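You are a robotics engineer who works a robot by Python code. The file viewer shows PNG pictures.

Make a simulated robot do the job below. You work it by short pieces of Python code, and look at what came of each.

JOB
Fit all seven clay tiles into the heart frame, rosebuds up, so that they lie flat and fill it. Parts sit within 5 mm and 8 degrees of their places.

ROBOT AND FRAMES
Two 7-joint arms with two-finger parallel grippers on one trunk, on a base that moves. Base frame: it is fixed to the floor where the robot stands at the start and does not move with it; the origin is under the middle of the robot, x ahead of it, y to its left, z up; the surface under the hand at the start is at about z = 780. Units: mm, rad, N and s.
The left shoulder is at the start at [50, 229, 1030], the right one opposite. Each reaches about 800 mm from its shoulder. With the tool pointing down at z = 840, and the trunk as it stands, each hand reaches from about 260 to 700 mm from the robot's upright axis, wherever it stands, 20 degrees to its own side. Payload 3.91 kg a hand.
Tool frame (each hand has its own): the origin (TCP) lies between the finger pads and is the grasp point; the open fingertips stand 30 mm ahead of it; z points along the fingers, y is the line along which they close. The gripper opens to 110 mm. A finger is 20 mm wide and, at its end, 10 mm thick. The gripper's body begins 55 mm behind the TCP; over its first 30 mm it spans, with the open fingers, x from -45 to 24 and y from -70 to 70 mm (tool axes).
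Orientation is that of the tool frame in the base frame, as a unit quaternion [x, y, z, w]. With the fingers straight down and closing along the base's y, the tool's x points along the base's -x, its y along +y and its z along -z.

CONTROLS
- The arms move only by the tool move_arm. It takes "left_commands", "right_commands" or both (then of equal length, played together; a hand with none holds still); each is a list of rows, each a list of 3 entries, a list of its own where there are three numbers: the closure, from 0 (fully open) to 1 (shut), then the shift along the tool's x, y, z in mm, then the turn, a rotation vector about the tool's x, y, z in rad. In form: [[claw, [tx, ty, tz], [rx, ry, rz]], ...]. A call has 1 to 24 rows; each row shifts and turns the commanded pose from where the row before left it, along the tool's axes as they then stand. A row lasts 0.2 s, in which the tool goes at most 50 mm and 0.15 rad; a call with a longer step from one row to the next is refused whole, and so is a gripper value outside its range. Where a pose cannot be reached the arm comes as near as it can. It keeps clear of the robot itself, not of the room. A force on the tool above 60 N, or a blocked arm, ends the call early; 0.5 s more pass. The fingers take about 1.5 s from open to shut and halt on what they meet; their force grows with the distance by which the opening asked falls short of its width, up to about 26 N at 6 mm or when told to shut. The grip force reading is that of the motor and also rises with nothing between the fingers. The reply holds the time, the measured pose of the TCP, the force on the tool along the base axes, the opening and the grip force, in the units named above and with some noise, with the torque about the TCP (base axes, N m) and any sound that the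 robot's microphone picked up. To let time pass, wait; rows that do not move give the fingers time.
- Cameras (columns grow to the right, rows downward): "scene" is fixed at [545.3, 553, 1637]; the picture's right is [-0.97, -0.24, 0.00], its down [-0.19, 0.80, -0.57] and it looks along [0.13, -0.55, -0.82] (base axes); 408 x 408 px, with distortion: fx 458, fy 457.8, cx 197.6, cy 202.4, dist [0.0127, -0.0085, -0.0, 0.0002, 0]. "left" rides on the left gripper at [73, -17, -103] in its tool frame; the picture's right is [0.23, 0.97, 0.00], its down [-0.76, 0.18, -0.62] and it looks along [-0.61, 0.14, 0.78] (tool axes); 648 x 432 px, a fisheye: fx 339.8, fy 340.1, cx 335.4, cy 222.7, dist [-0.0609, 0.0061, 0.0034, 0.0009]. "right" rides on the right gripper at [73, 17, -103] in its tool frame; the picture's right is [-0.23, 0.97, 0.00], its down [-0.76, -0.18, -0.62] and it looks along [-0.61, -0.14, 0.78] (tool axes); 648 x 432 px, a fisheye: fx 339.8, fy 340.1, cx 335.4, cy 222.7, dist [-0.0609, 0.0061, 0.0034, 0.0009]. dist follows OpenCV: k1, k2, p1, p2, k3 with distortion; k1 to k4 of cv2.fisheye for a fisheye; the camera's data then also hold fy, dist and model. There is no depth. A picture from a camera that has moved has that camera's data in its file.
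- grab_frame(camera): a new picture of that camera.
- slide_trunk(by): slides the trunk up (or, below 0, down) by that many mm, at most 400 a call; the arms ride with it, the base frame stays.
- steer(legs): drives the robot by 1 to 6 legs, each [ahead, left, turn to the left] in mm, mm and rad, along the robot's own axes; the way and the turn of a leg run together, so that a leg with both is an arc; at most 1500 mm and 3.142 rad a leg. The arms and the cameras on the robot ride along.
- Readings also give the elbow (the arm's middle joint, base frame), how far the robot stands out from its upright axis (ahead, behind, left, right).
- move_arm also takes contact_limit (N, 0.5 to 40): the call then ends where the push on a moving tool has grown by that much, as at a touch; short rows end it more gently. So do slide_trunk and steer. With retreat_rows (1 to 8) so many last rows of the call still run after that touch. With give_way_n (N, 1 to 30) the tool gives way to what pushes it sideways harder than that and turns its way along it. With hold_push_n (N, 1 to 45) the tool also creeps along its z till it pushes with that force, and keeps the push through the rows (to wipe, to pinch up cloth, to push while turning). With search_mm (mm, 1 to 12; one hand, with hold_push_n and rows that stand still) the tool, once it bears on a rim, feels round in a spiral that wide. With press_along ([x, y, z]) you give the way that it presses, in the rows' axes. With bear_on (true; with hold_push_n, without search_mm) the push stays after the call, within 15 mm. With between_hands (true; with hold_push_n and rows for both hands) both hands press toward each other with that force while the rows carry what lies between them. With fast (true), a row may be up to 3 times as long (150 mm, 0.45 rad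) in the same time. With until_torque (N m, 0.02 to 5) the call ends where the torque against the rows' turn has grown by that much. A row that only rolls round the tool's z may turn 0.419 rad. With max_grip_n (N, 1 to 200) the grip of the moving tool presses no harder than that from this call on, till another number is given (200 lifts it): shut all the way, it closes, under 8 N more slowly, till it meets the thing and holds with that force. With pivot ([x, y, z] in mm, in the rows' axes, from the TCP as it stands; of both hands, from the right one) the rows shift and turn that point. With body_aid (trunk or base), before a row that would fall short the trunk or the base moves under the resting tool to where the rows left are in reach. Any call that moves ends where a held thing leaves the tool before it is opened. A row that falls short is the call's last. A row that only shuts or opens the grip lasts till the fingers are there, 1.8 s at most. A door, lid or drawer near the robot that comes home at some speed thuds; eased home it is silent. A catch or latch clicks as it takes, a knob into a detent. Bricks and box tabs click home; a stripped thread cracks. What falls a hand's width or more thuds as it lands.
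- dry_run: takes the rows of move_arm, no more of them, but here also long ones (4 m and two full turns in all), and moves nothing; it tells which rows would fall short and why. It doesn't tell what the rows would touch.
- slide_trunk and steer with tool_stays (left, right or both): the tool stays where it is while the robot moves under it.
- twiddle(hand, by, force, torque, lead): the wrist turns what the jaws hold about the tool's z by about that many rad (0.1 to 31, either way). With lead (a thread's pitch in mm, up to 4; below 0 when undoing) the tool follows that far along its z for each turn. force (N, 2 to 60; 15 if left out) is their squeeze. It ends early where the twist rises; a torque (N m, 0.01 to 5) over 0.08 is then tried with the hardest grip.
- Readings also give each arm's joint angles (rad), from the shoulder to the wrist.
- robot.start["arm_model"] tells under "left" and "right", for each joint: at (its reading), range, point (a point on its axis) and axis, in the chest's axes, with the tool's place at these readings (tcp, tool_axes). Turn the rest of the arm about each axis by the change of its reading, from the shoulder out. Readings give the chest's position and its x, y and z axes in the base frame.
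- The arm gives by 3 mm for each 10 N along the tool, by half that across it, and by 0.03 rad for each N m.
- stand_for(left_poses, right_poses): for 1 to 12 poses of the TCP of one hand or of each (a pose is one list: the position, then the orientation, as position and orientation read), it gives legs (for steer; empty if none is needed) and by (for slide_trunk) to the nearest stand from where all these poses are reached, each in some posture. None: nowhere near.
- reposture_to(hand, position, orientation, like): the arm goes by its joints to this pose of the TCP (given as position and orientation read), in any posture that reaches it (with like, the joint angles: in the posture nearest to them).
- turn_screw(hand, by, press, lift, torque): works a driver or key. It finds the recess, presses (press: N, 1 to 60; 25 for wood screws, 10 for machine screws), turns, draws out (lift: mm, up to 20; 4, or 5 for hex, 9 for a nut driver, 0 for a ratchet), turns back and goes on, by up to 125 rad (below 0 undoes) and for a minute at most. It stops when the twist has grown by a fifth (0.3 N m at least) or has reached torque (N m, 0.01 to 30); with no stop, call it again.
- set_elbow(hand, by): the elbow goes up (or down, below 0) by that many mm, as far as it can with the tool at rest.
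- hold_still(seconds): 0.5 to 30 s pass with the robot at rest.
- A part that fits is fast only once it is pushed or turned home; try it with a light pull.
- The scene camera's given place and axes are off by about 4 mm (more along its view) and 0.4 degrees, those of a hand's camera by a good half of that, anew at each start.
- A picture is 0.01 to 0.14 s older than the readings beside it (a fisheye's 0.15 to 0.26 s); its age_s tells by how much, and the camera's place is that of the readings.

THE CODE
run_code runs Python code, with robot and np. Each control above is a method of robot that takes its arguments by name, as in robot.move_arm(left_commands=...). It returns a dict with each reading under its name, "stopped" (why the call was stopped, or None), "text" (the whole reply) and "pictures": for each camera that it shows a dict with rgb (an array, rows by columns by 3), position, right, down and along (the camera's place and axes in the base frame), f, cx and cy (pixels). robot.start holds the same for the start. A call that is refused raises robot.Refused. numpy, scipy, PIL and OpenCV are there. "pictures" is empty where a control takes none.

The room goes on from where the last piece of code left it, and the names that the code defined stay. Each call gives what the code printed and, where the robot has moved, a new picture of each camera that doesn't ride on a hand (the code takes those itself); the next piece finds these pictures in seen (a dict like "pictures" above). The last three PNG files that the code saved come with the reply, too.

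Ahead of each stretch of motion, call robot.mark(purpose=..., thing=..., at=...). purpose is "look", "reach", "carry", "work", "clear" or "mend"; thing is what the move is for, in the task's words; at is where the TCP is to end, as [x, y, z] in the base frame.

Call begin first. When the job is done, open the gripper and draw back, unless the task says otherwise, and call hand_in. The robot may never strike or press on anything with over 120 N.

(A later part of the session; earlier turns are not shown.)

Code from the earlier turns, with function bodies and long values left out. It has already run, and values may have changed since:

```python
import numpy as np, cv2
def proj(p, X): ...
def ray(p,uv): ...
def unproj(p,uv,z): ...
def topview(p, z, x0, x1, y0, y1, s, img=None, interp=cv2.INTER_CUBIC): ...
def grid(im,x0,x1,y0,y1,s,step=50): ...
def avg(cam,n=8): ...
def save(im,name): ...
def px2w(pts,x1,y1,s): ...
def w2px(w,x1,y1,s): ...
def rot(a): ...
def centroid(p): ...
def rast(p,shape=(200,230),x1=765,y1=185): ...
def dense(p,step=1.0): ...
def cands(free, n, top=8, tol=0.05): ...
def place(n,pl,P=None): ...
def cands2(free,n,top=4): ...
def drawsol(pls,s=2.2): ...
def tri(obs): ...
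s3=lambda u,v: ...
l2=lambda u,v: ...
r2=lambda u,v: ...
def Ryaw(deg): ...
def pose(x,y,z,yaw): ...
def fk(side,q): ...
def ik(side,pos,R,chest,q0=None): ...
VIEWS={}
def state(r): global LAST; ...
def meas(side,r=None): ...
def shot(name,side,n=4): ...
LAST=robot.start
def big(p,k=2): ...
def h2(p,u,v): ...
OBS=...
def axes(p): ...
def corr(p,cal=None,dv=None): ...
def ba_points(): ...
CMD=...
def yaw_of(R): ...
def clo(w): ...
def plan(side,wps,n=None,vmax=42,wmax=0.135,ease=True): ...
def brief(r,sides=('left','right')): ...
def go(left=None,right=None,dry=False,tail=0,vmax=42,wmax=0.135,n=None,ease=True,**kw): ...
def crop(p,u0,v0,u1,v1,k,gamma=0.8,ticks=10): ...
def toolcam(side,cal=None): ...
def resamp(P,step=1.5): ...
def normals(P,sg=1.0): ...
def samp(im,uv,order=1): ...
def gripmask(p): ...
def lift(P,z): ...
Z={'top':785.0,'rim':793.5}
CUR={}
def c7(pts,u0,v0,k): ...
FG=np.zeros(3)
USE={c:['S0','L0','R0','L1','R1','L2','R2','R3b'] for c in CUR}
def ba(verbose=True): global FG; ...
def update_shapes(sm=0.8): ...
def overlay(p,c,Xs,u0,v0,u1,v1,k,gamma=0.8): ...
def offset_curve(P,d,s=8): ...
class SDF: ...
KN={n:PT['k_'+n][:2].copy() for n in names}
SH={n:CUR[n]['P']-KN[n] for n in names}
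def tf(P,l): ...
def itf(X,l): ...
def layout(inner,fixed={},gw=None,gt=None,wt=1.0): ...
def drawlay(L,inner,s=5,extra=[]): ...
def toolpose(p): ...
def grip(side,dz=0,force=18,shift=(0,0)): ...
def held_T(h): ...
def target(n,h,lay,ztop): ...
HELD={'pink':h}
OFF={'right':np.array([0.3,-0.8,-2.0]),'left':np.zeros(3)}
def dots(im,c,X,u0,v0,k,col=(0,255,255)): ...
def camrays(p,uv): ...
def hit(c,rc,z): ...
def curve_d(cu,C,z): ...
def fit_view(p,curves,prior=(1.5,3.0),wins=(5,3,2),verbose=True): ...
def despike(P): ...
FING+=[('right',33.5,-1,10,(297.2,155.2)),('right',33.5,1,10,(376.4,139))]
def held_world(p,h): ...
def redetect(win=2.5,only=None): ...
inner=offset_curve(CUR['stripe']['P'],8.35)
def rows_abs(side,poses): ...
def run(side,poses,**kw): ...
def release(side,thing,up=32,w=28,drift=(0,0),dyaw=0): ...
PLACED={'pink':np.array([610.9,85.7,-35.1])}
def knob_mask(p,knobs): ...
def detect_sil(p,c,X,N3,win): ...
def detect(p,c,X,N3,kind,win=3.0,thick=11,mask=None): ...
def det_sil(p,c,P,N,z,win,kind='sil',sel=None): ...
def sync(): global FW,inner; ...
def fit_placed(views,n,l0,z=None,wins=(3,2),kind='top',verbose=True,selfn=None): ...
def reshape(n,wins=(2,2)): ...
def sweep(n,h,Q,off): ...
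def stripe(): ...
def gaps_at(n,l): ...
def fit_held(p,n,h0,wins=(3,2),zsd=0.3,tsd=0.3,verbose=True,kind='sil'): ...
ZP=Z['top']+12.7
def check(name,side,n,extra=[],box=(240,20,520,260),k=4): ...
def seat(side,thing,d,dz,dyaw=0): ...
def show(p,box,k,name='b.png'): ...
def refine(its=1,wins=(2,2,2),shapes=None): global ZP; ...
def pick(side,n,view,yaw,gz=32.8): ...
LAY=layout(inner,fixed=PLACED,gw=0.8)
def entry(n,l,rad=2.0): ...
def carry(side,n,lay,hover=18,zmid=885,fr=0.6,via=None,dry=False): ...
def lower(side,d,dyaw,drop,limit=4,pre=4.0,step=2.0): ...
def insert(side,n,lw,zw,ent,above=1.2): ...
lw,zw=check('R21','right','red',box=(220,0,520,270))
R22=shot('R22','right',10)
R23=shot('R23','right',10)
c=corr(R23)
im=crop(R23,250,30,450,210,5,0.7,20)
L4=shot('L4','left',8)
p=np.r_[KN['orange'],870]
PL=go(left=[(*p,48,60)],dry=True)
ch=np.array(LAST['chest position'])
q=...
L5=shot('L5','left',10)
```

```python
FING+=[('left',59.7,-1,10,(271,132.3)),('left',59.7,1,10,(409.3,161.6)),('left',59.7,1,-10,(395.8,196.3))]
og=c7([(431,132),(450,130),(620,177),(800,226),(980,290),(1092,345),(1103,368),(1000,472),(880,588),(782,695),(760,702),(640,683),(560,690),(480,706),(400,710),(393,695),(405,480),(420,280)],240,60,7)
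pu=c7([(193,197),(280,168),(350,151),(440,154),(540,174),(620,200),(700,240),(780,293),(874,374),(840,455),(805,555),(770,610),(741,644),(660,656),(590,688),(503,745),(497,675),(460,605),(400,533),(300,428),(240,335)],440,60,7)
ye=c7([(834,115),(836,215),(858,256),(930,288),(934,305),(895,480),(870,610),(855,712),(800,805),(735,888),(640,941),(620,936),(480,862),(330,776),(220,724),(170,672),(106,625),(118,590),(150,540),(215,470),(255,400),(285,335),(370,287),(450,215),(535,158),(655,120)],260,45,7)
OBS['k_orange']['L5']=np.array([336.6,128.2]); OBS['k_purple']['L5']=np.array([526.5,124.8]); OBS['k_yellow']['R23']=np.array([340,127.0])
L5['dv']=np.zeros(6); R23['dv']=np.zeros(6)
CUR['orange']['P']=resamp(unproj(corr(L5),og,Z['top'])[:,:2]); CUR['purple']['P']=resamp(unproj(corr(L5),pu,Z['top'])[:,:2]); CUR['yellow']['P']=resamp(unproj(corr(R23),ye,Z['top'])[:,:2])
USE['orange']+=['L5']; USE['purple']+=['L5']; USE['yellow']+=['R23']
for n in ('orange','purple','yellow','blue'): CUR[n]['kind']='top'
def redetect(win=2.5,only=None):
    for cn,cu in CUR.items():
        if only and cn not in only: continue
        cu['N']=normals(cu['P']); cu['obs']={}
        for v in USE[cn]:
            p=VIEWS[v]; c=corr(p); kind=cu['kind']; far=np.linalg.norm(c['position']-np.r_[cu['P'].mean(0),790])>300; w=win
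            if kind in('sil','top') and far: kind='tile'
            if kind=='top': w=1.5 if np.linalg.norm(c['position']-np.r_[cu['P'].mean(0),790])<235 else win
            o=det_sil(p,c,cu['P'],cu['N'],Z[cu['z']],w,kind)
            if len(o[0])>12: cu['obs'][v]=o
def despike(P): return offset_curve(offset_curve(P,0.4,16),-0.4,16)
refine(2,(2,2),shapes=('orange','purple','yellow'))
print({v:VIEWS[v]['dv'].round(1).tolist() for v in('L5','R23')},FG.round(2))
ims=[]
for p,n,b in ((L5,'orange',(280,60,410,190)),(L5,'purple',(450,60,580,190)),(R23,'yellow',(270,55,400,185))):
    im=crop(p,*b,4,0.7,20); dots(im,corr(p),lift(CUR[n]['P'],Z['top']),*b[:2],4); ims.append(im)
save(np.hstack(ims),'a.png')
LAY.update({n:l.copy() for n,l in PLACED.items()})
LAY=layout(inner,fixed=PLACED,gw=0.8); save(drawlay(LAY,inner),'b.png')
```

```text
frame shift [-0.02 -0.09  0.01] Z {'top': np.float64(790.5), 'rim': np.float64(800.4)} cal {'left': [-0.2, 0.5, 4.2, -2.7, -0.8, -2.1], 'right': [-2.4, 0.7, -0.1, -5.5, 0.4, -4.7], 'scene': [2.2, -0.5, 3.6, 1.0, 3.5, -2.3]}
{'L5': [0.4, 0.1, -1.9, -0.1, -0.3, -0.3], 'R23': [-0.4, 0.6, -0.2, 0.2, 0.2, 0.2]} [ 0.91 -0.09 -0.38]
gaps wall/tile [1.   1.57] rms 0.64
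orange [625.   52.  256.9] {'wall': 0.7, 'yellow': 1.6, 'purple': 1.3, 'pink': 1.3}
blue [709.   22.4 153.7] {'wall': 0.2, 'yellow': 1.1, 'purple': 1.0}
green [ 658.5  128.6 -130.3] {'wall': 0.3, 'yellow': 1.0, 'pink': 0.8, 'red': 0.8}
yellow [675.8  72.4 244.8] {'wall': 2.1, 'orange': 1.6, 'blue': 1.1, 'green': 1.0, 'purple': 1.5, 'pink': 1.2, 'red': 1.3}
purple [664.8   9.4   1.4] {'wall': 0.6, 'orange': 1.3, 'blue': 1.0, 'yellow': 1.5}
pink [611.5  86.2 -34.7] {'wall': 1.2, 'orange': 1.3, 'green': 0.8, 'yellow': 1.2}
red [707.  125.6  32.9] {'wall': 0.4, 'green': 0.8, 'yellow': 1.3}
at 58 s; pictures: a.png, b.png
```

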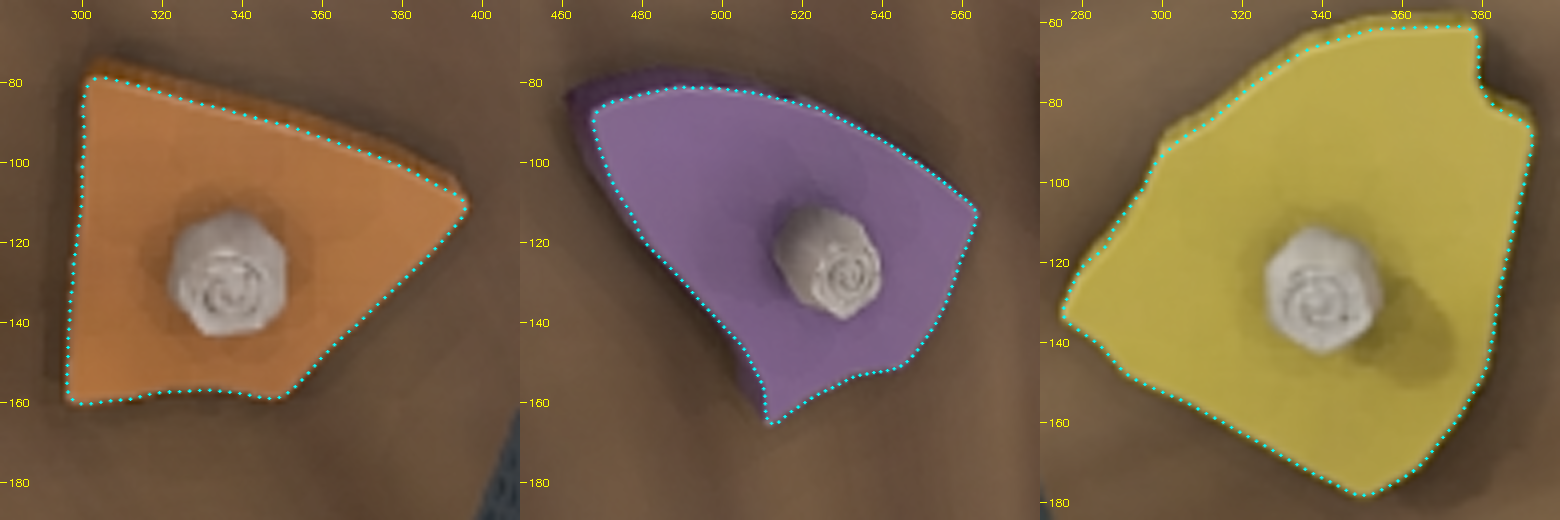

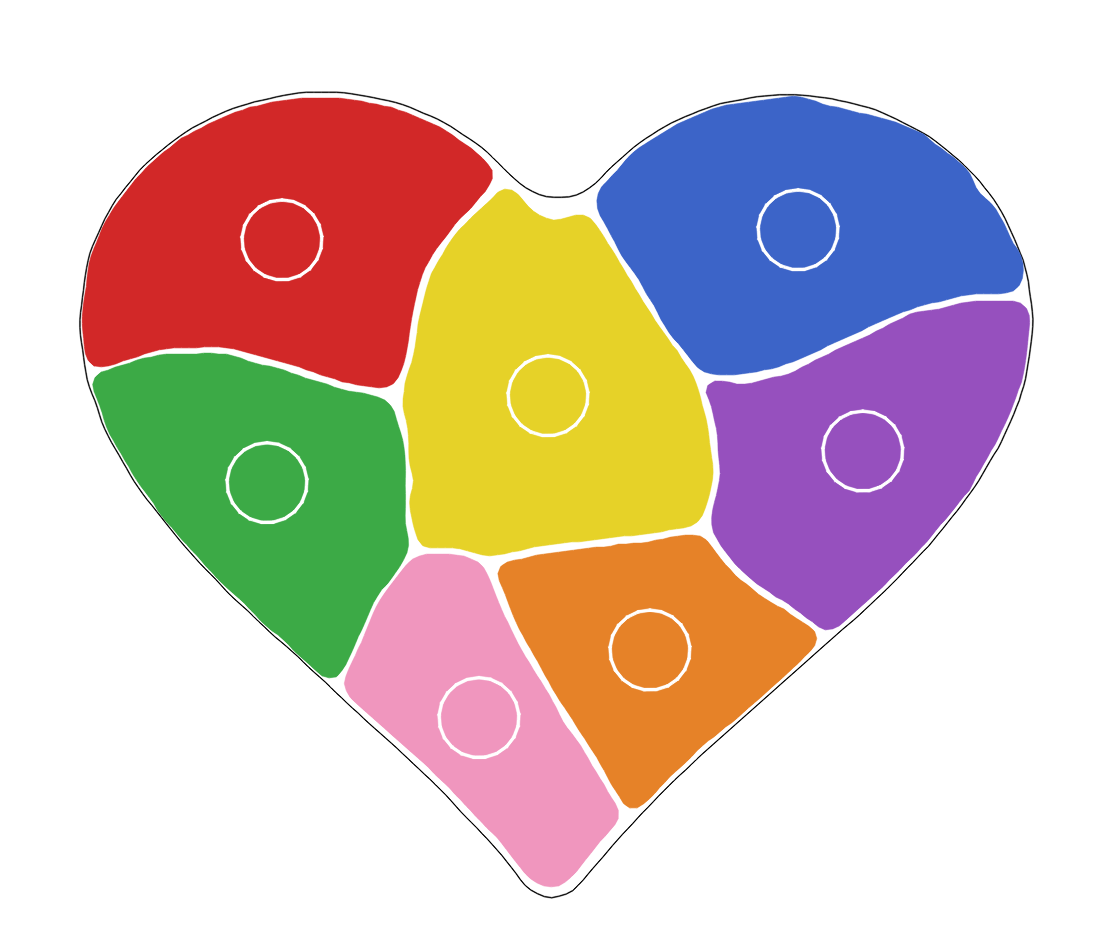

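```python
pick('left','orange',L5,48,gz=33.2)
L6=shot('L6','left',10); fit_view(L6,[(CUR['orange']['P'],Z['top'],'top'),(CUR['purple']['P'],Z['top'],'top')],wins=(4,2,1.5))
gh=toolpose(L6)[0][2]-Z['top']; print(gh,toolpose(L6)[0],CMD['left']['p'])
h,cc=fit_held(L6,'orange',[0,0,gh,-48,0,0],(4,2,1.5),kind='top'); HELD['orange']=h
im=crop(L6,240,70,620,260,4); dots(im,cc,lift(SH['orange'],0),240,70,4); dots(im,corr(L6),lift(CUR['purple']['P'],Z['top']),240,70,4); save(im,'a.png')
```

```text
offset [ 0.1 -0.3  0.6] [828.2 288.2]
t 59.9 stopped: None
left [828.1 288.4 823.5] yaw 48.2 err [ 0.  -0.1  0.4] [ 0.05 -0.1   0.16] w 31.4 g 0.1 F [-0.7, 0.9, -1.2] T [0.02, 0.02, 0.03] elbow [554.7, 380.1, 1106.0] q [1.4, 0.48, -1.77, 0.87, -1.51, 1.26, -1.91]
  >> left joints allow a turn about the tool's z of [1.047, -4.887]
t 61.4 stopped: None
left [827.4 289.6 824.3] yaw 48.3 err [-0.7  1.1  1.2] [ 0.05 -0.1   0.26] w 14.2 g 14.6 F [0.7, 0.8, -0.1] T [-0.03, -0.03, 0.0] elbow [554.7, 380.1, 1106.0] q [1.4, 0.48, -1.77, 0.86, -1.51, 1.26, -1.91]
  >> left_mean force [-0.05, -0.06, 0.03]
  >> right_mean force [-0.13, 0.45, -0.08]
  >> left joints allow a turn about the tool's z of [1.047, -4.887]
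view fit: n [69, 138] rms 0.65 dv [ 0.2  0.3 -0.6 -4.9  2.2 -0.9]
32.80788647267207 [827.93507691 288.32443806 823.28193256] [828.09343984 288.52494335 823.06003769]
held orange [-0.06, -0.17, 32.56, -48.47, -0.04, -0.04] n 68 rms 0.68
at 61 s; pictures: scene, a.png
```

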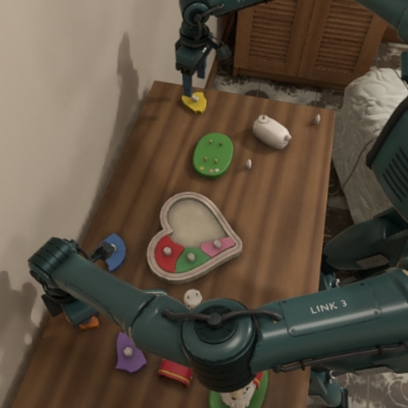

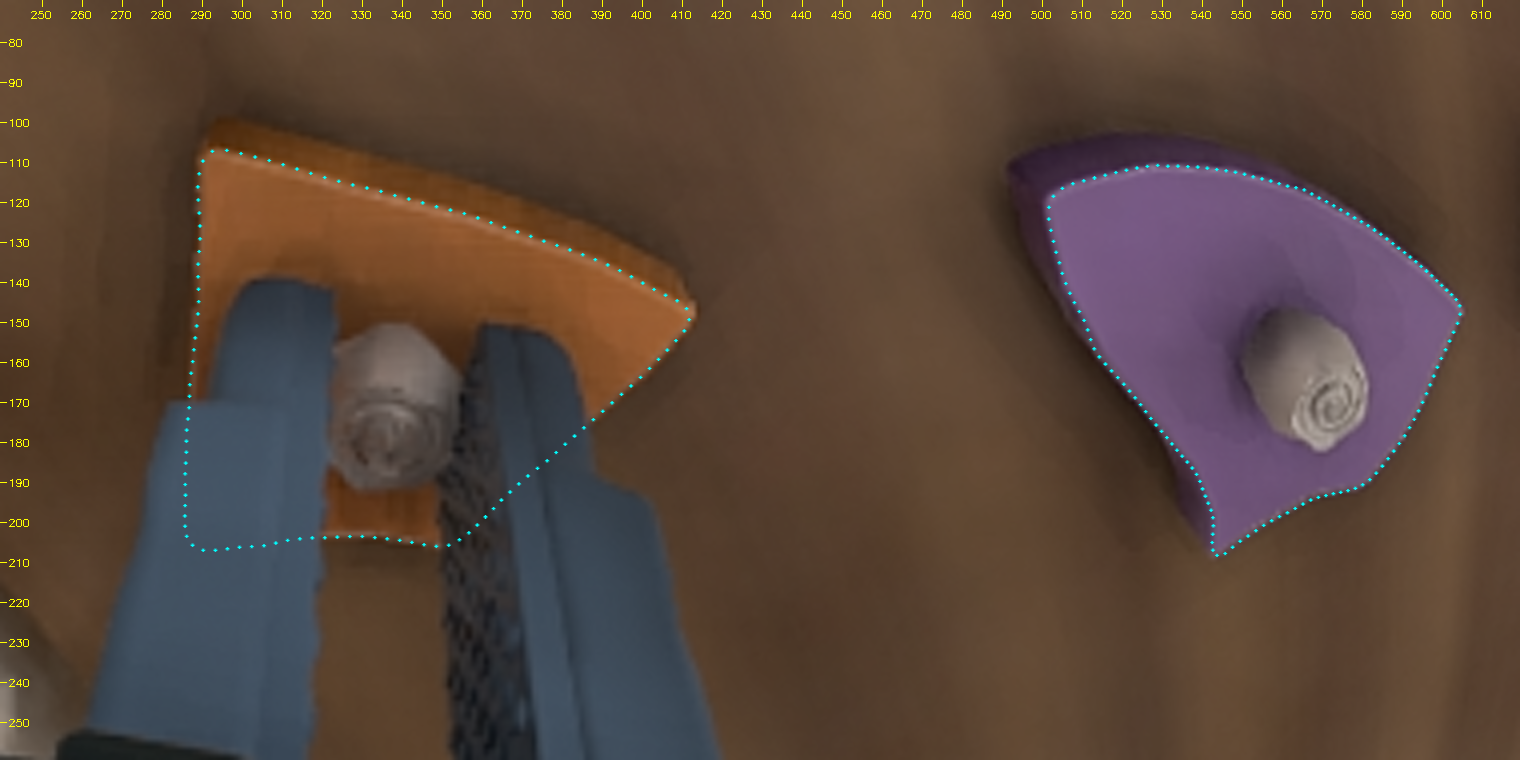

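```python
OFF['left']=np.array([0,-0.2,0.3])
HK={'orange':'top','purple':'top','blue':'top','yellow':'top'}
LAY['orange'][2]=LAY['orange'][2]-360 if LAY['orange'][2]>180 else LAY['orange'][2]
ENT=entry('orange',LAY['orange'],rad=1.6)
carry('left','orange',ENT,via=[(765,165,892,0,None),(675,75,885,-40,None)])
lw,zw=check('L7','left','orange',box=(200,10,540,270))
```

```text
entry orange [1.63 0.12 0.16] {'wall': 2.0, 'pink': 2.0}
18 rows: every row is in reach
to [626.7  52.5 853.4] -54.5 clearance 5.2
t 65.1 stopped: None
left [626.7  52.5 854.1] yaw -54.7 err [-0.   0.   0.7] [-0.1   0.05 -0.21] w 14.2 g 14.1 F [0.0, 0.1, -0.7] T [0.02, -0.04, 0.03] elbow [572.4, 337.3, 1128.6] q [1.48, 0.33, -1.84, 1.75, -1.72, 1.3, -2.64]
  >> left_mean force [-0.17, -0.27, -0.37]
  >> right_mean force [0.41, 0.05, -0.09]
  >> left joints allow a turn about the tool's z of [0.349, -5.76]
view fit: n [266] rms 0.24 dv [ 1.3 -0.4 -0.7 -3.  -0.5  3.2]
held orange [0.14, -0.24, 32.64, -48.91, -0.0, 0.12] n 69 rms 1.1
tool [627.1  52.6 854. ] cmd [626.7  52.5 853.4] tile [ 626.93   52.33 -102.98] above seat 18.2 aim [ 625.    52.  -103.1] {'wall': 2.4, 'pink': 2.0}
at 65 s; pictures: scene, a.png
```

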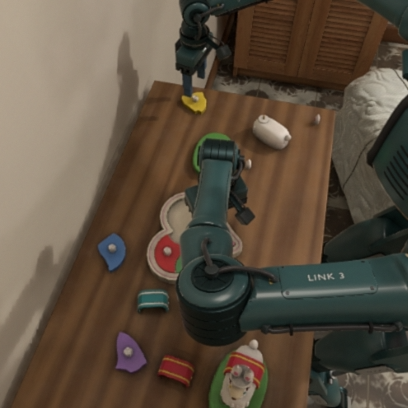

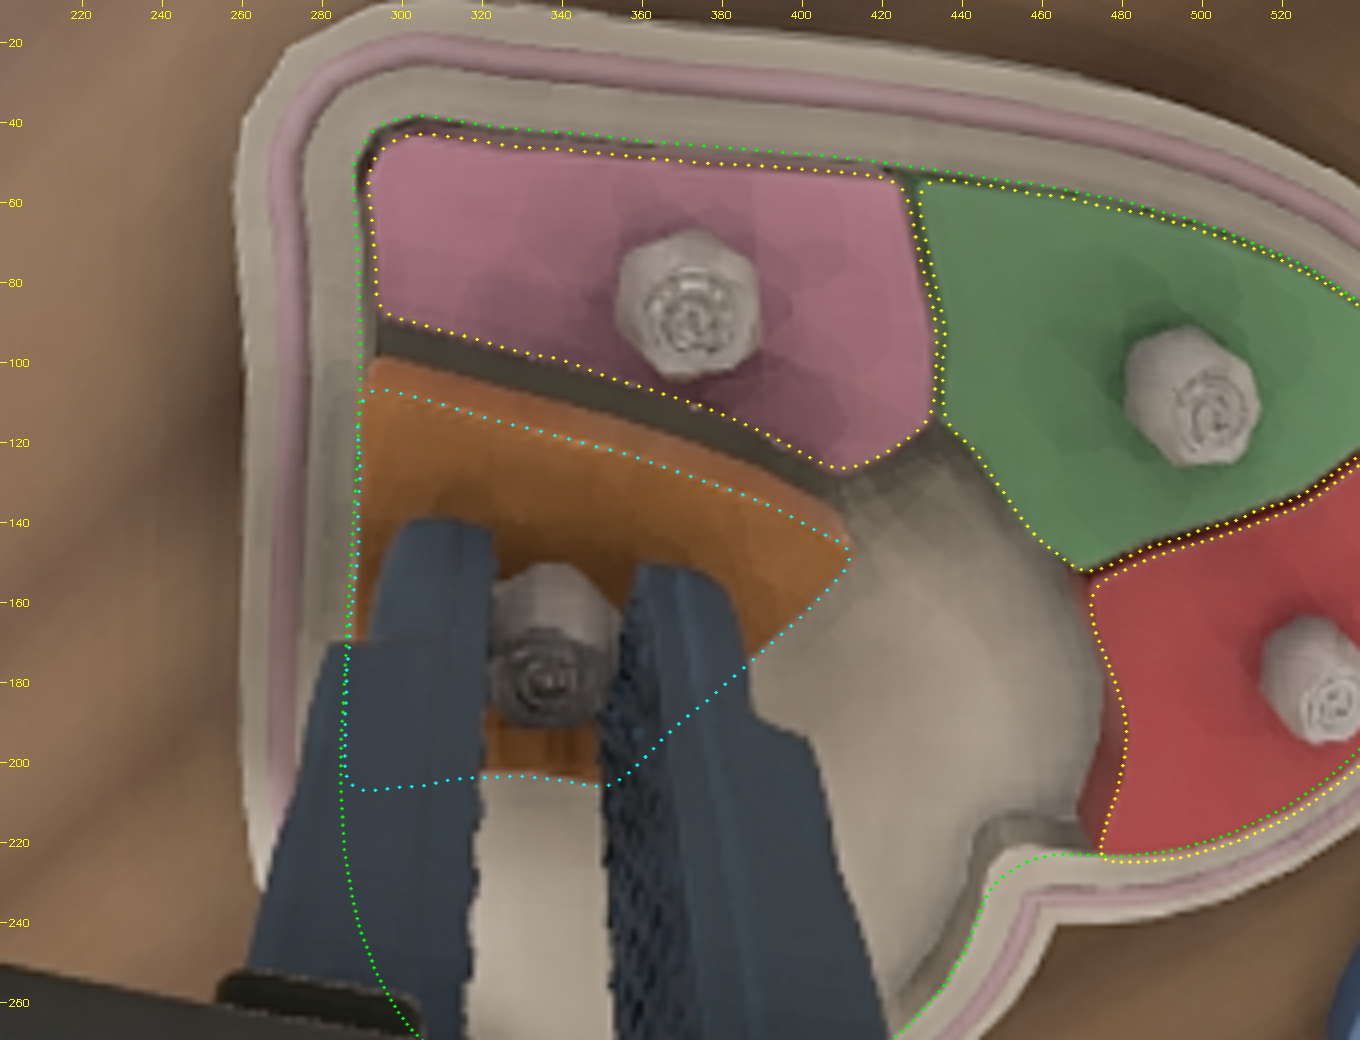

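```python
r=insert('left','orange',lw,zw,ENT+[-0.3,0,-0.1],above=1.5)
lw,zw=check('L8','left','orange',box=(200,10,540,270))
```

```text
correction [-0.62 -0.2  -0.05]
t 67.7 stopped: None
left [626.   52.4 838.2] yaw -54.7 err [-0.1  0.1  1.5] [-0.1   0.05 -0.15] w 14.2 g 14.7 F [0.5, -0.5, 0.0] T [-0.01, 0.01, 0.01] elbow [575.5, 333.7, 1116.2] q [1.45, 0.33, -1.85, 1.74, -1.74, 1.27, -2.64]
  >> left_mean force [0.18, -0.2, -0.61]
  >> right_mean force [0.35, -0.5, -0.11]
  >> left joints allow a turn about the tool's z of [0.349, -6.109]
view fit: n [260] rms 0.31 dv [ 1.8 -0.  -0.6 -2.5 -0.3 -4.1]
held orange [0.0, -0.41, 32.59, -49.07, -0.02, 0.23] n 69 rms 1.08
tool [626.3  53.2 836.8] cmd [626.1  52.3 836.7] tile [ 626.12   52.87 -103.12] above seat 1.0 aim [ 625.    52.  -103.1] {'wall': 2.1, 'pink': 1.2}
at 68 s; pictures: scene, a.png
```

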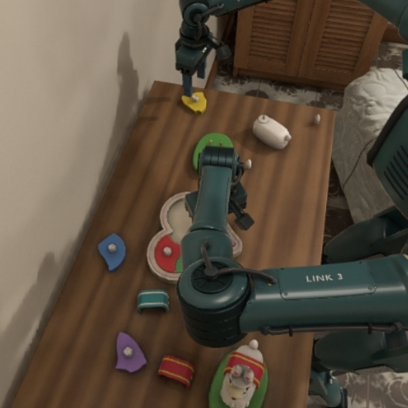

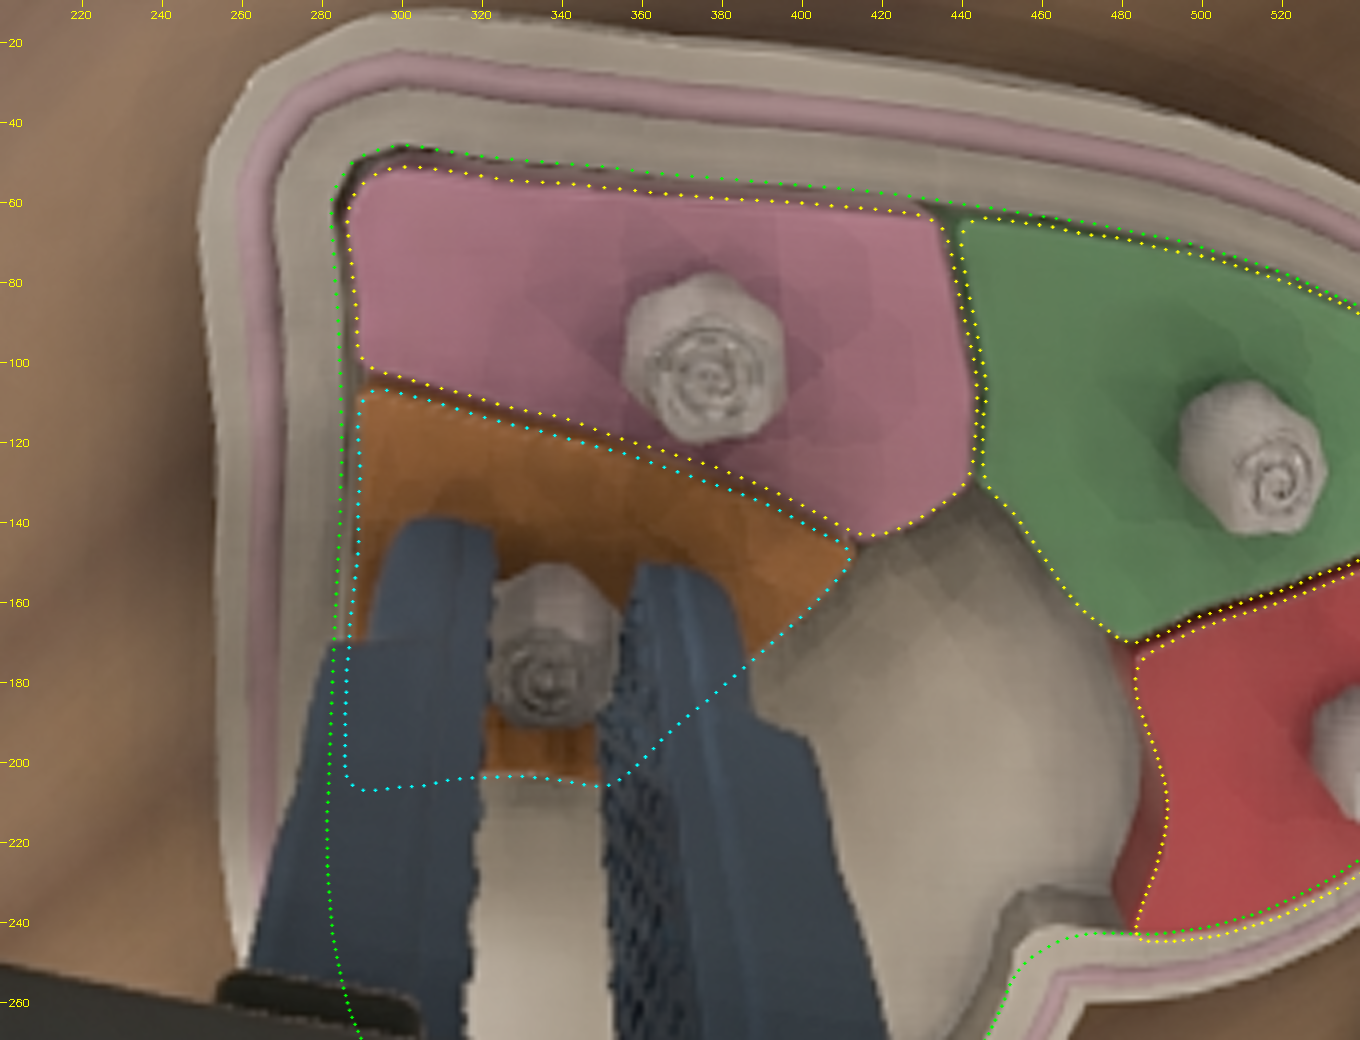

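```python
F=seat('left','orange clay tile',(-1.7,-0.6),2.3)
lw,zw=check('L9','left','orange',box=(200,10,540,270))
assert F[2]>0.8 and abs(zw-ZP)<1.3
PLACED['orange']=lw.copy()
release('left','orange clay tile',up=40)
L10=shot('L10','left',10); fit_view(L10,stripe()); show(L10,(230,10,530,240),4)
```

```text
t 68.8 stopped: None
left [625.   52.3 833.7] yaw -54.7 err [ 0.6  0.6 -0.7] [-0.1   0.05 -0.15] w 14.2 g 14.4 F [1.5, -0.1, 0.0] T [0.02, -0.01, -0.04] elbow [572.5, 334.4, 1116.1] q [1.44, 0.32, -1.86, 1.74, -1.75, 1.27, -2.64]
  >> left_mean force [1.14, 0.23, 0.85]
  >> right_mean force [-0.07, -0.28, 0.0]
  >> left joints allow a turn about the tool's z of [0.349, -6.109]
view fit: n [256] rms 0.33 dv [ 1.9 -0.4 -1.9 -2.3  0.6 -0.6]
held orange [-0.42, -0.45, 32.58, -49.06, -0.03, 0.15] n 68 rms 0.88
tool [625.   51.9 834.9] cmd [624.4  51.7 834.4] tile [ 624.89   51.6  -103.1 ] above seat -0.9 aim [ 625.    52.  -103.1] {'wall': 0.4, 'pink': 1.6}
t 70.6 stopped: None
left [622.9  52.8 874. ] yaw -54.7 err [-1.5  1.1 -0.4] [-0.05 -0.1  -0.15] w 48.0 g 0.0 F [-0.4, 0.2, 0.8] T [0.0, -0.06, 0.01] elbow [570.3, 339.6, 1134.3] q [1.51, 0.34, -1.81, 1.79, -1.69, 1.33, -2.63]
  >> left joints allow a turn about the tool's z of [0.349, -5.934]
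view fit: n [279] rms 0.1 dv [ 1.3 -0.5 -0.8 -1.6 -1.8 -1.2]
at 71 s; pictures: scene, a.png, b.png
```

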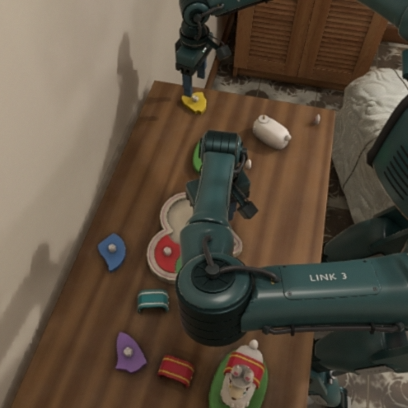

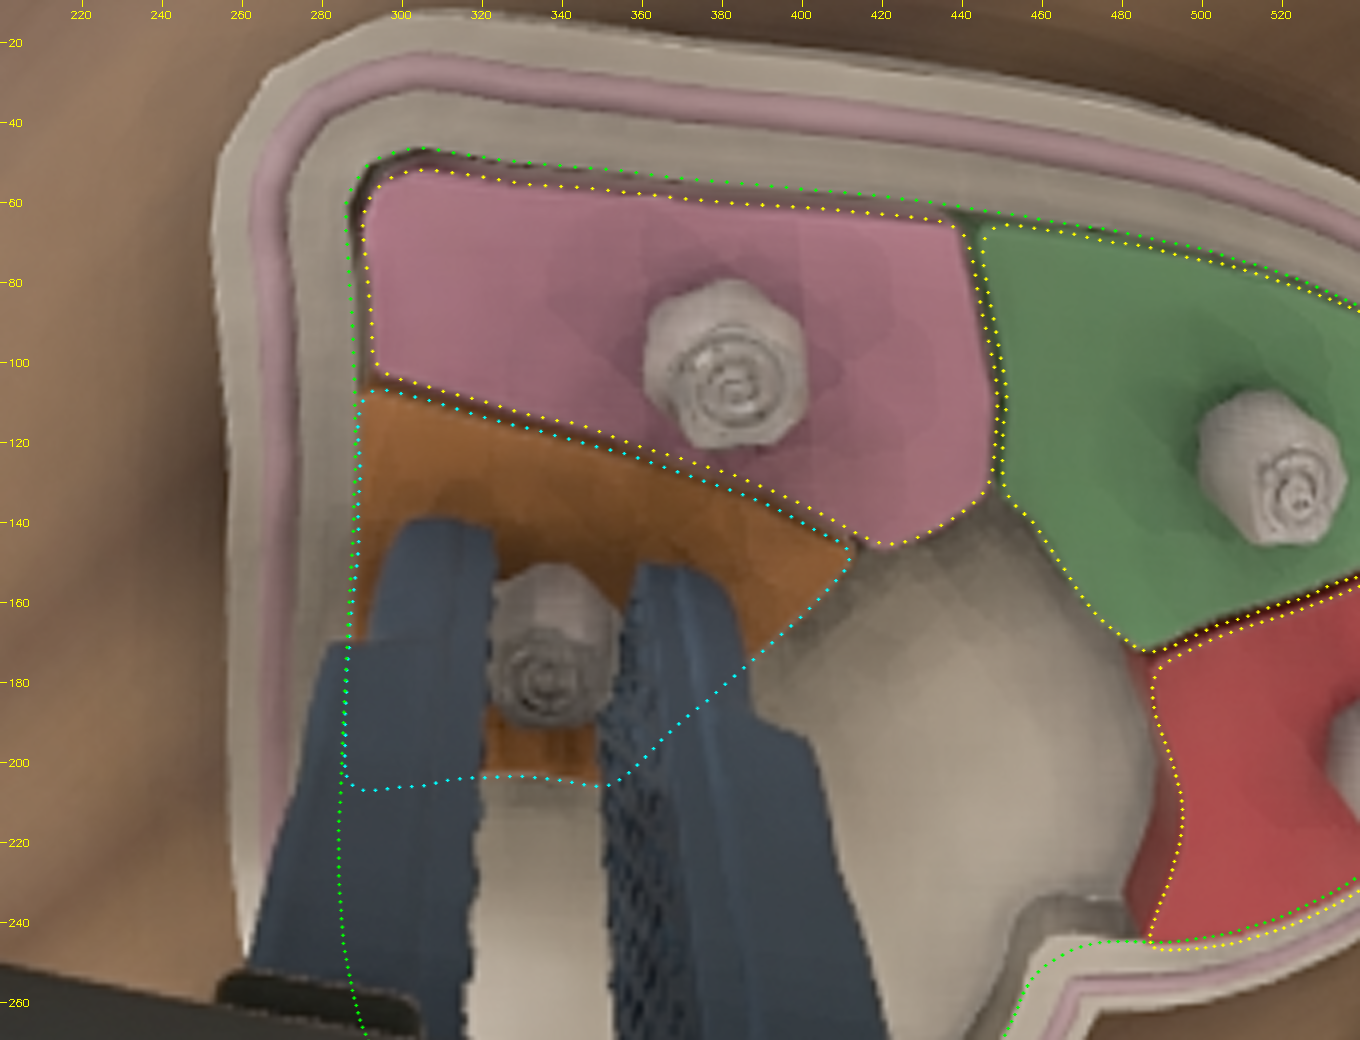

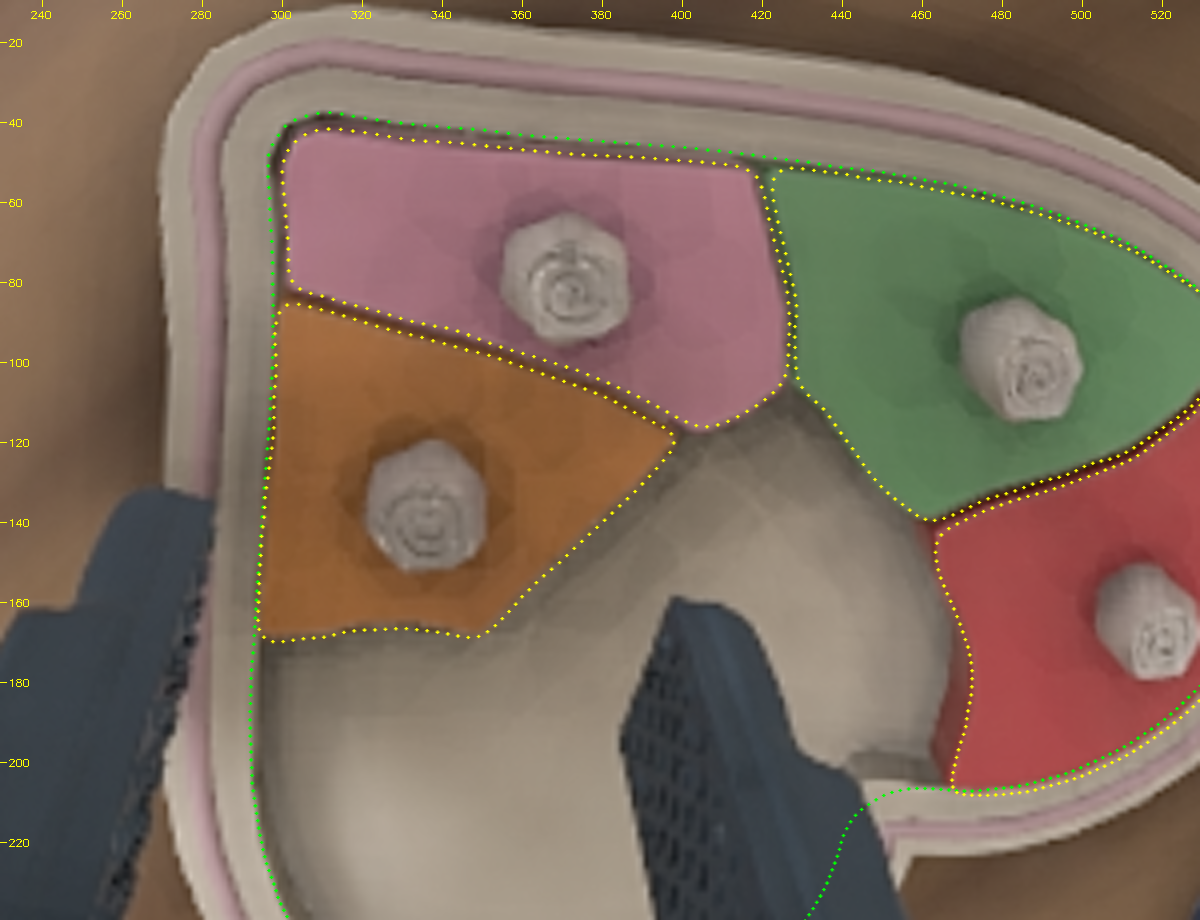

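```python
p=np.r_[KN['purple'],868]-OFF['left']
wp=[(705,180,900,-27,56),(*p,0,64)]
go(left=wp,dry=True)
robot.mark(purpose='reach',thing='purple clay tile',at=p.round(1).tolist())
go(left=wp,tail=2)
L11=shot('L11','left',10); save(big(L11),'b.png')
fit_view(L11,[(CUR['purple']['P'],Z['top'],'top')],wins=(3,2,1.5))
c=corr(L11); im=crop(L11,240,40,440,210,6,0.7,20); dots(im,c,lift(CUR['purple']['P'],Z['top']),240,40,6); save(im,'a.png')
```

```text
10 rows: every row is in reach
t 73.4 stopped: None
left [722.8 333.6 868. ] yaw -0.1 err [ 1.  -1.5  0.3] [-0.23 -0.11 -0.11] w 63.8 g 0.0 F [0.3, -0.3, -0.2] T [0.02, -0.02, 0.03] elbow [478.9, 490.0, 1143.0] q [1.5, 0.92, -1.8, 1.54, -1.61, 1.28, -2.51]
  >> left_mean force [0.2, 0.07, -0.15]
  >> right_mean force [0.05, -0.49, -0.21]
  >> left joints allow a turn about the tool's z of [0.349, -5.411]
view fit: n [137] rms 0.72 dv [ 0.8 -1.8 -2.7  2.4 -0.4  6.2]
at 73 s; pictures: scene, b.png, a.png
```

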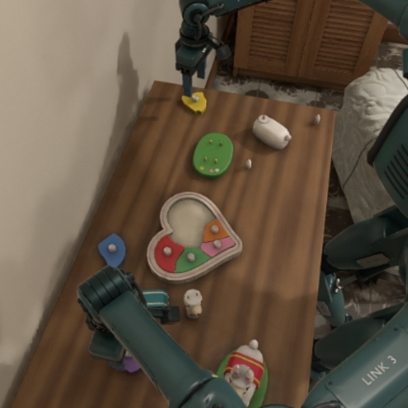

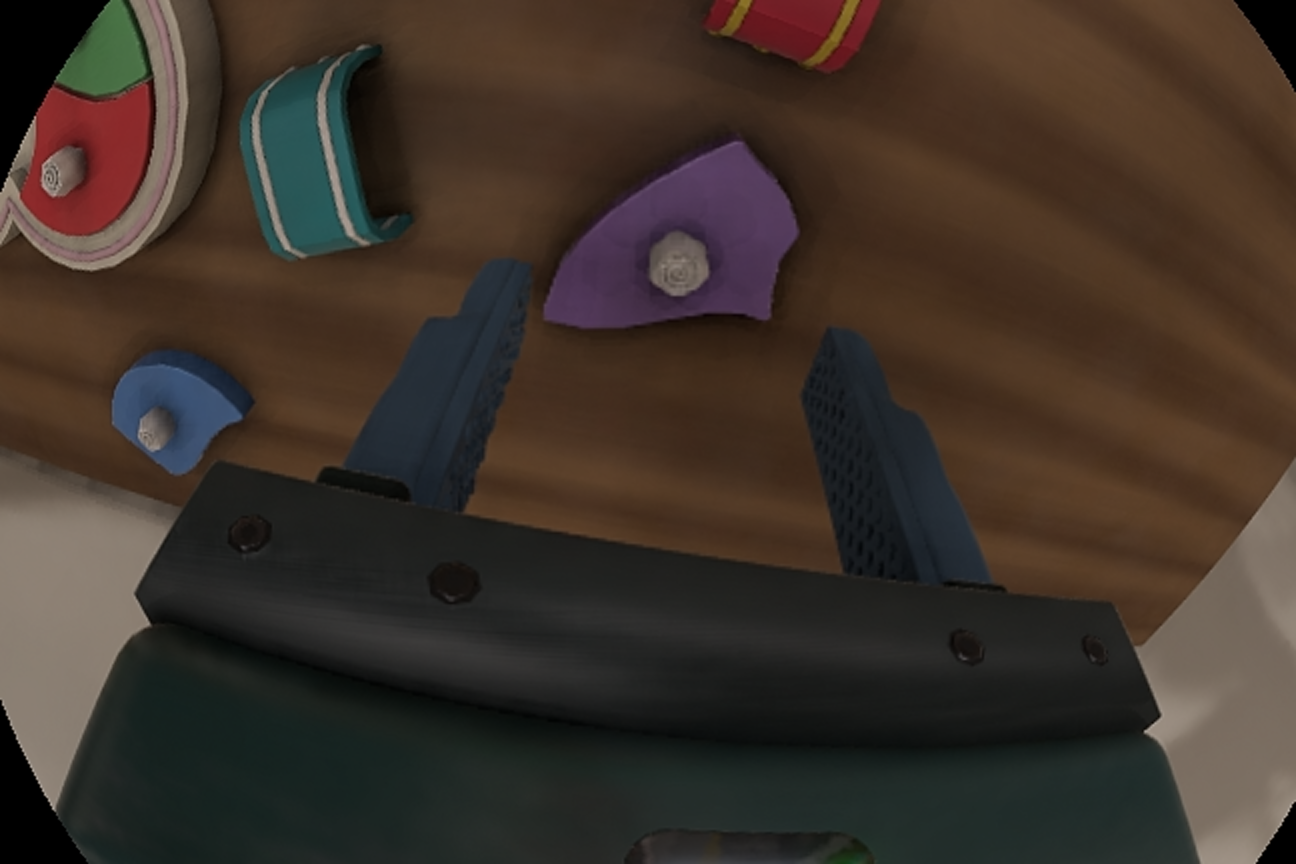

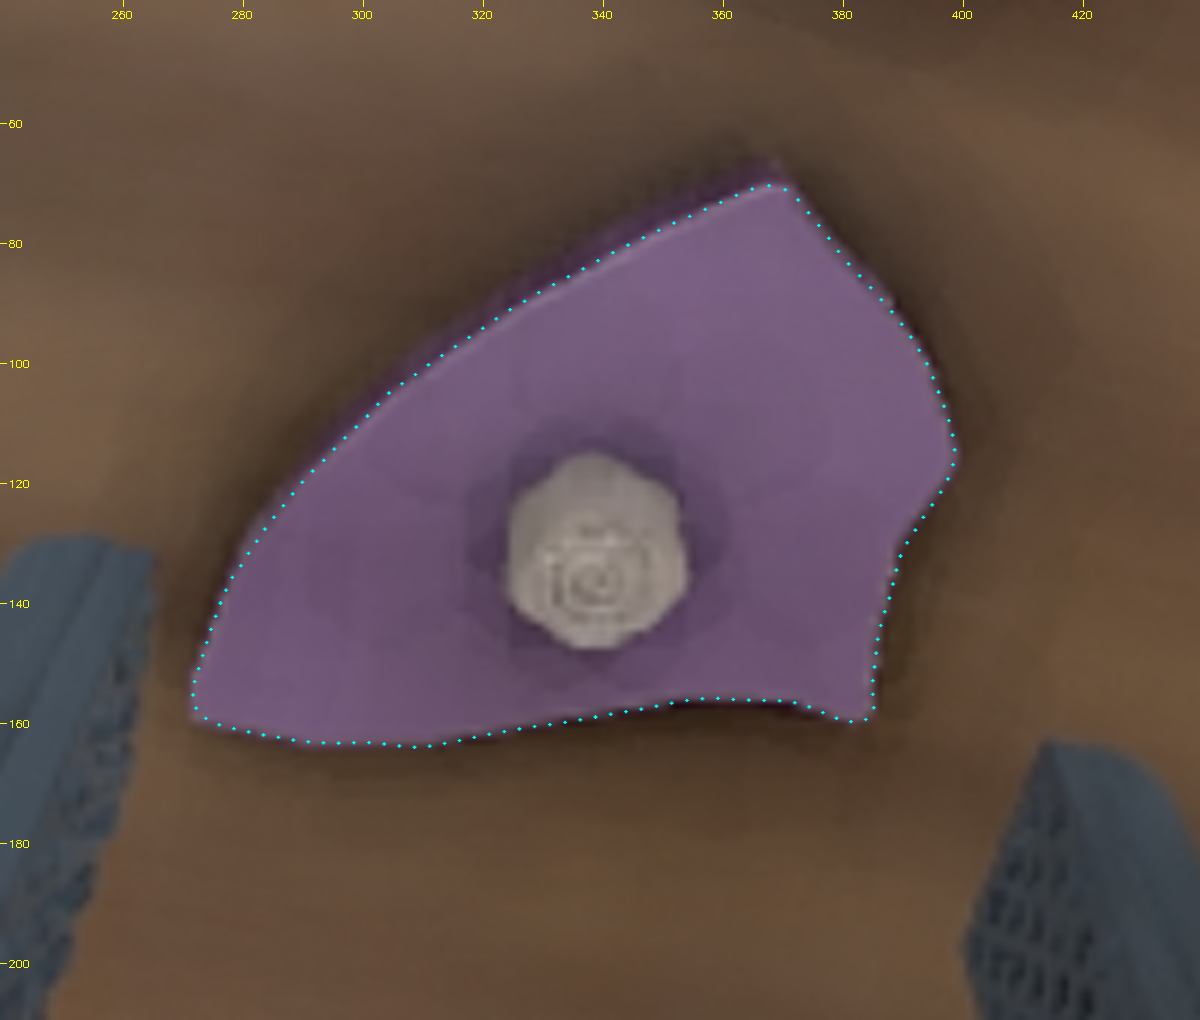

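```python
fit_view(L11,[(CUR['purple']['P'],Z['top'],'top'),(CUR['blue']['P'],Z['top'],'top')]+stripe(),wins=(3,2,1.5))
USE['purple']+=['L6','L11']; USE['blue']+=['L11']; USE['stripe']+=['L7','L11']
OBS['k_purple']['L11']=np.array([338.7,131.2]); OBS['k_blue']['L11']=np.array([77.5,214])
refine(2,(2,2),shapes=('purple','blue'))
print({v:VIEWS[v]['dv'].round(1).tolist() for v in('L5','L6','L7','L11')})
pick('left','purple',L11,0,gz=33.0)
L12=shot('L12','left',10); fit_view(L12,[(CUR['blue']['P'],Z['top'],'top'),(CUR['purple']['P'],Z['top'],'top')]+stripe(),wins=(4,2,1.5))
gh=toolpose(L12)[0][2]-Z['top']; print(gh,toolpose(L12)[0],CMD['left']['p'])
h,cc=fit_held(L12,'purple',[0,0,gh,0,0,0],(4,2,1.5),kind='top'); HELD['purple']=h
im=crop(L12,20,60,460,280,3); dots(im,cc,lift(SH['purple'],0),20,60,3); dots(im,corr(L12),lift(CUR['blue']['P'],Z['top']),20,60,3); save(im,'a.png')
LAY.update({n:l.copy() for n,l in PLACED.items()})
LAY=layout(inner,fixed=PLACED,gw=0.7); save(drawlay(LAY,inner),'b.png')
```

```text
view fit: n [137, 123, 117] rms 0.56 dv [ 0.9 -0.9 -2.  -1.1  1.9  1. ]
frame shift [-0.21  0.23 -0.03] Z {'top': np.float64(790.9), 'rim': np.float64(800.8)} cal {'left': [-0.3, 0.4, 4.3, -3.3, -0.4, -2.6], 'right': [-2.4, 0.6, -0.5, -6.0, 0.6, -4.7], 'scene': [2.5, -0.7, 3.1, 0.8, 3.3, -2.1]}
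{'L5': [0.2, 0.1, -1.2, 0.0, -0.1, -0.5], 'L6': [-0.1, -0.2, -0.3, -0.2, 0.0, -0.2], 'L7': [1.1, -0.3, -0.1, -0.4, -0.1, 0.7], 'L11': [0.3, -0.8, -1.3, -0.0, 0.0, 0.9]}
offset [-0.3 -1.1 -0.9] [721.4 335.1]
t 75.1 stopped: None
left [721.4 337.4 824.9] yaw -0.2 err [-0.4  1.2  0.1] [-0.11  0.11 -0.23] w 32.7 g 0.0 F [-0.1, 0.0, 0.2] T [-0.01, -0.01, 0.01] elbow [483.3, 482.7, 1123.9] q [1.41, 0.89, -1.82, 1.48, -1.64, 1.2, -2.53]
  >> left joints allow a turn about the tool's z of [0.349, -5.411]
t 76.5 stopped: None
left [721.3 337.3 825. ] yaw -0.2 err [-0.5  1.1  0.2] [-0.11  0.11 -0.23] w 14.3 g 17.0 F [-0.3, 0.4, 0.2] T [0.01, 0.02, -0.03] elbow [483.3, 482.7, 1123.9] q [1.42, 0.89, -1.82, 1.48, -1.64, 1.2, -2.53]
  >> left_mean force [-0.01, -0.2, 0.19]
  >> right_mean force [0.05, -0.22, -0.01]
  >> left joints allow a turn about the tool's z of [0.349, -5.411]
view fit: n [89, 81, 71] rms 0.59 dv [-1.  -1.8 -0.3  2.  -2.1  2.9]
33.08189102050858 [721.28702648 335.00234428 823.98861204] [721.77502275 336.17511498 824.81377266]
held purple [-0.04, 0.11, 33.13, -0.27, 0.16, -0.03] n 83 rms 0.72
gaps wall/tile [1.   1.63] rms 0.66
orange [ 624.7   51.9 -103.1] {'wall': 0.4, 'yellow': 1.7, 'purple': 1.2, 'pink': 1.6}
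blue [709.   23.1 153.9] {'wall': 0.3, 'yellow': 1.2, 'purple': 1.1}
green [ 658.3  128.8 -130.3] {'wall': 0.3, 'yellow': 1.1, 'pink': 0.8, 'red': 0.8}
yellow [675.9  72.5 244.9] {'wall': 2.2, 'orange': 1.7, 'blue': 1.3, 'green': 1.0, 'purple': 1.7, 'pink': 1.1, 'red': 1.4}
purple [664.6   9.4   1.8] {'wall': 0.4, 'orange': 1.2, 'blue': 1.0, 'yellow': 1.7}
pink [611.3  86.5 -34.7] {'wall': 1.2, 'orange': 1.6, 'green': 0.8, 'yellow': 1.1}
red [706.8 125.8  32.8] {'wall': 0.4, 'green': 0.8, 'yellow': 1.4}
at 77 s; pictures: scene, a.png, b.png
```

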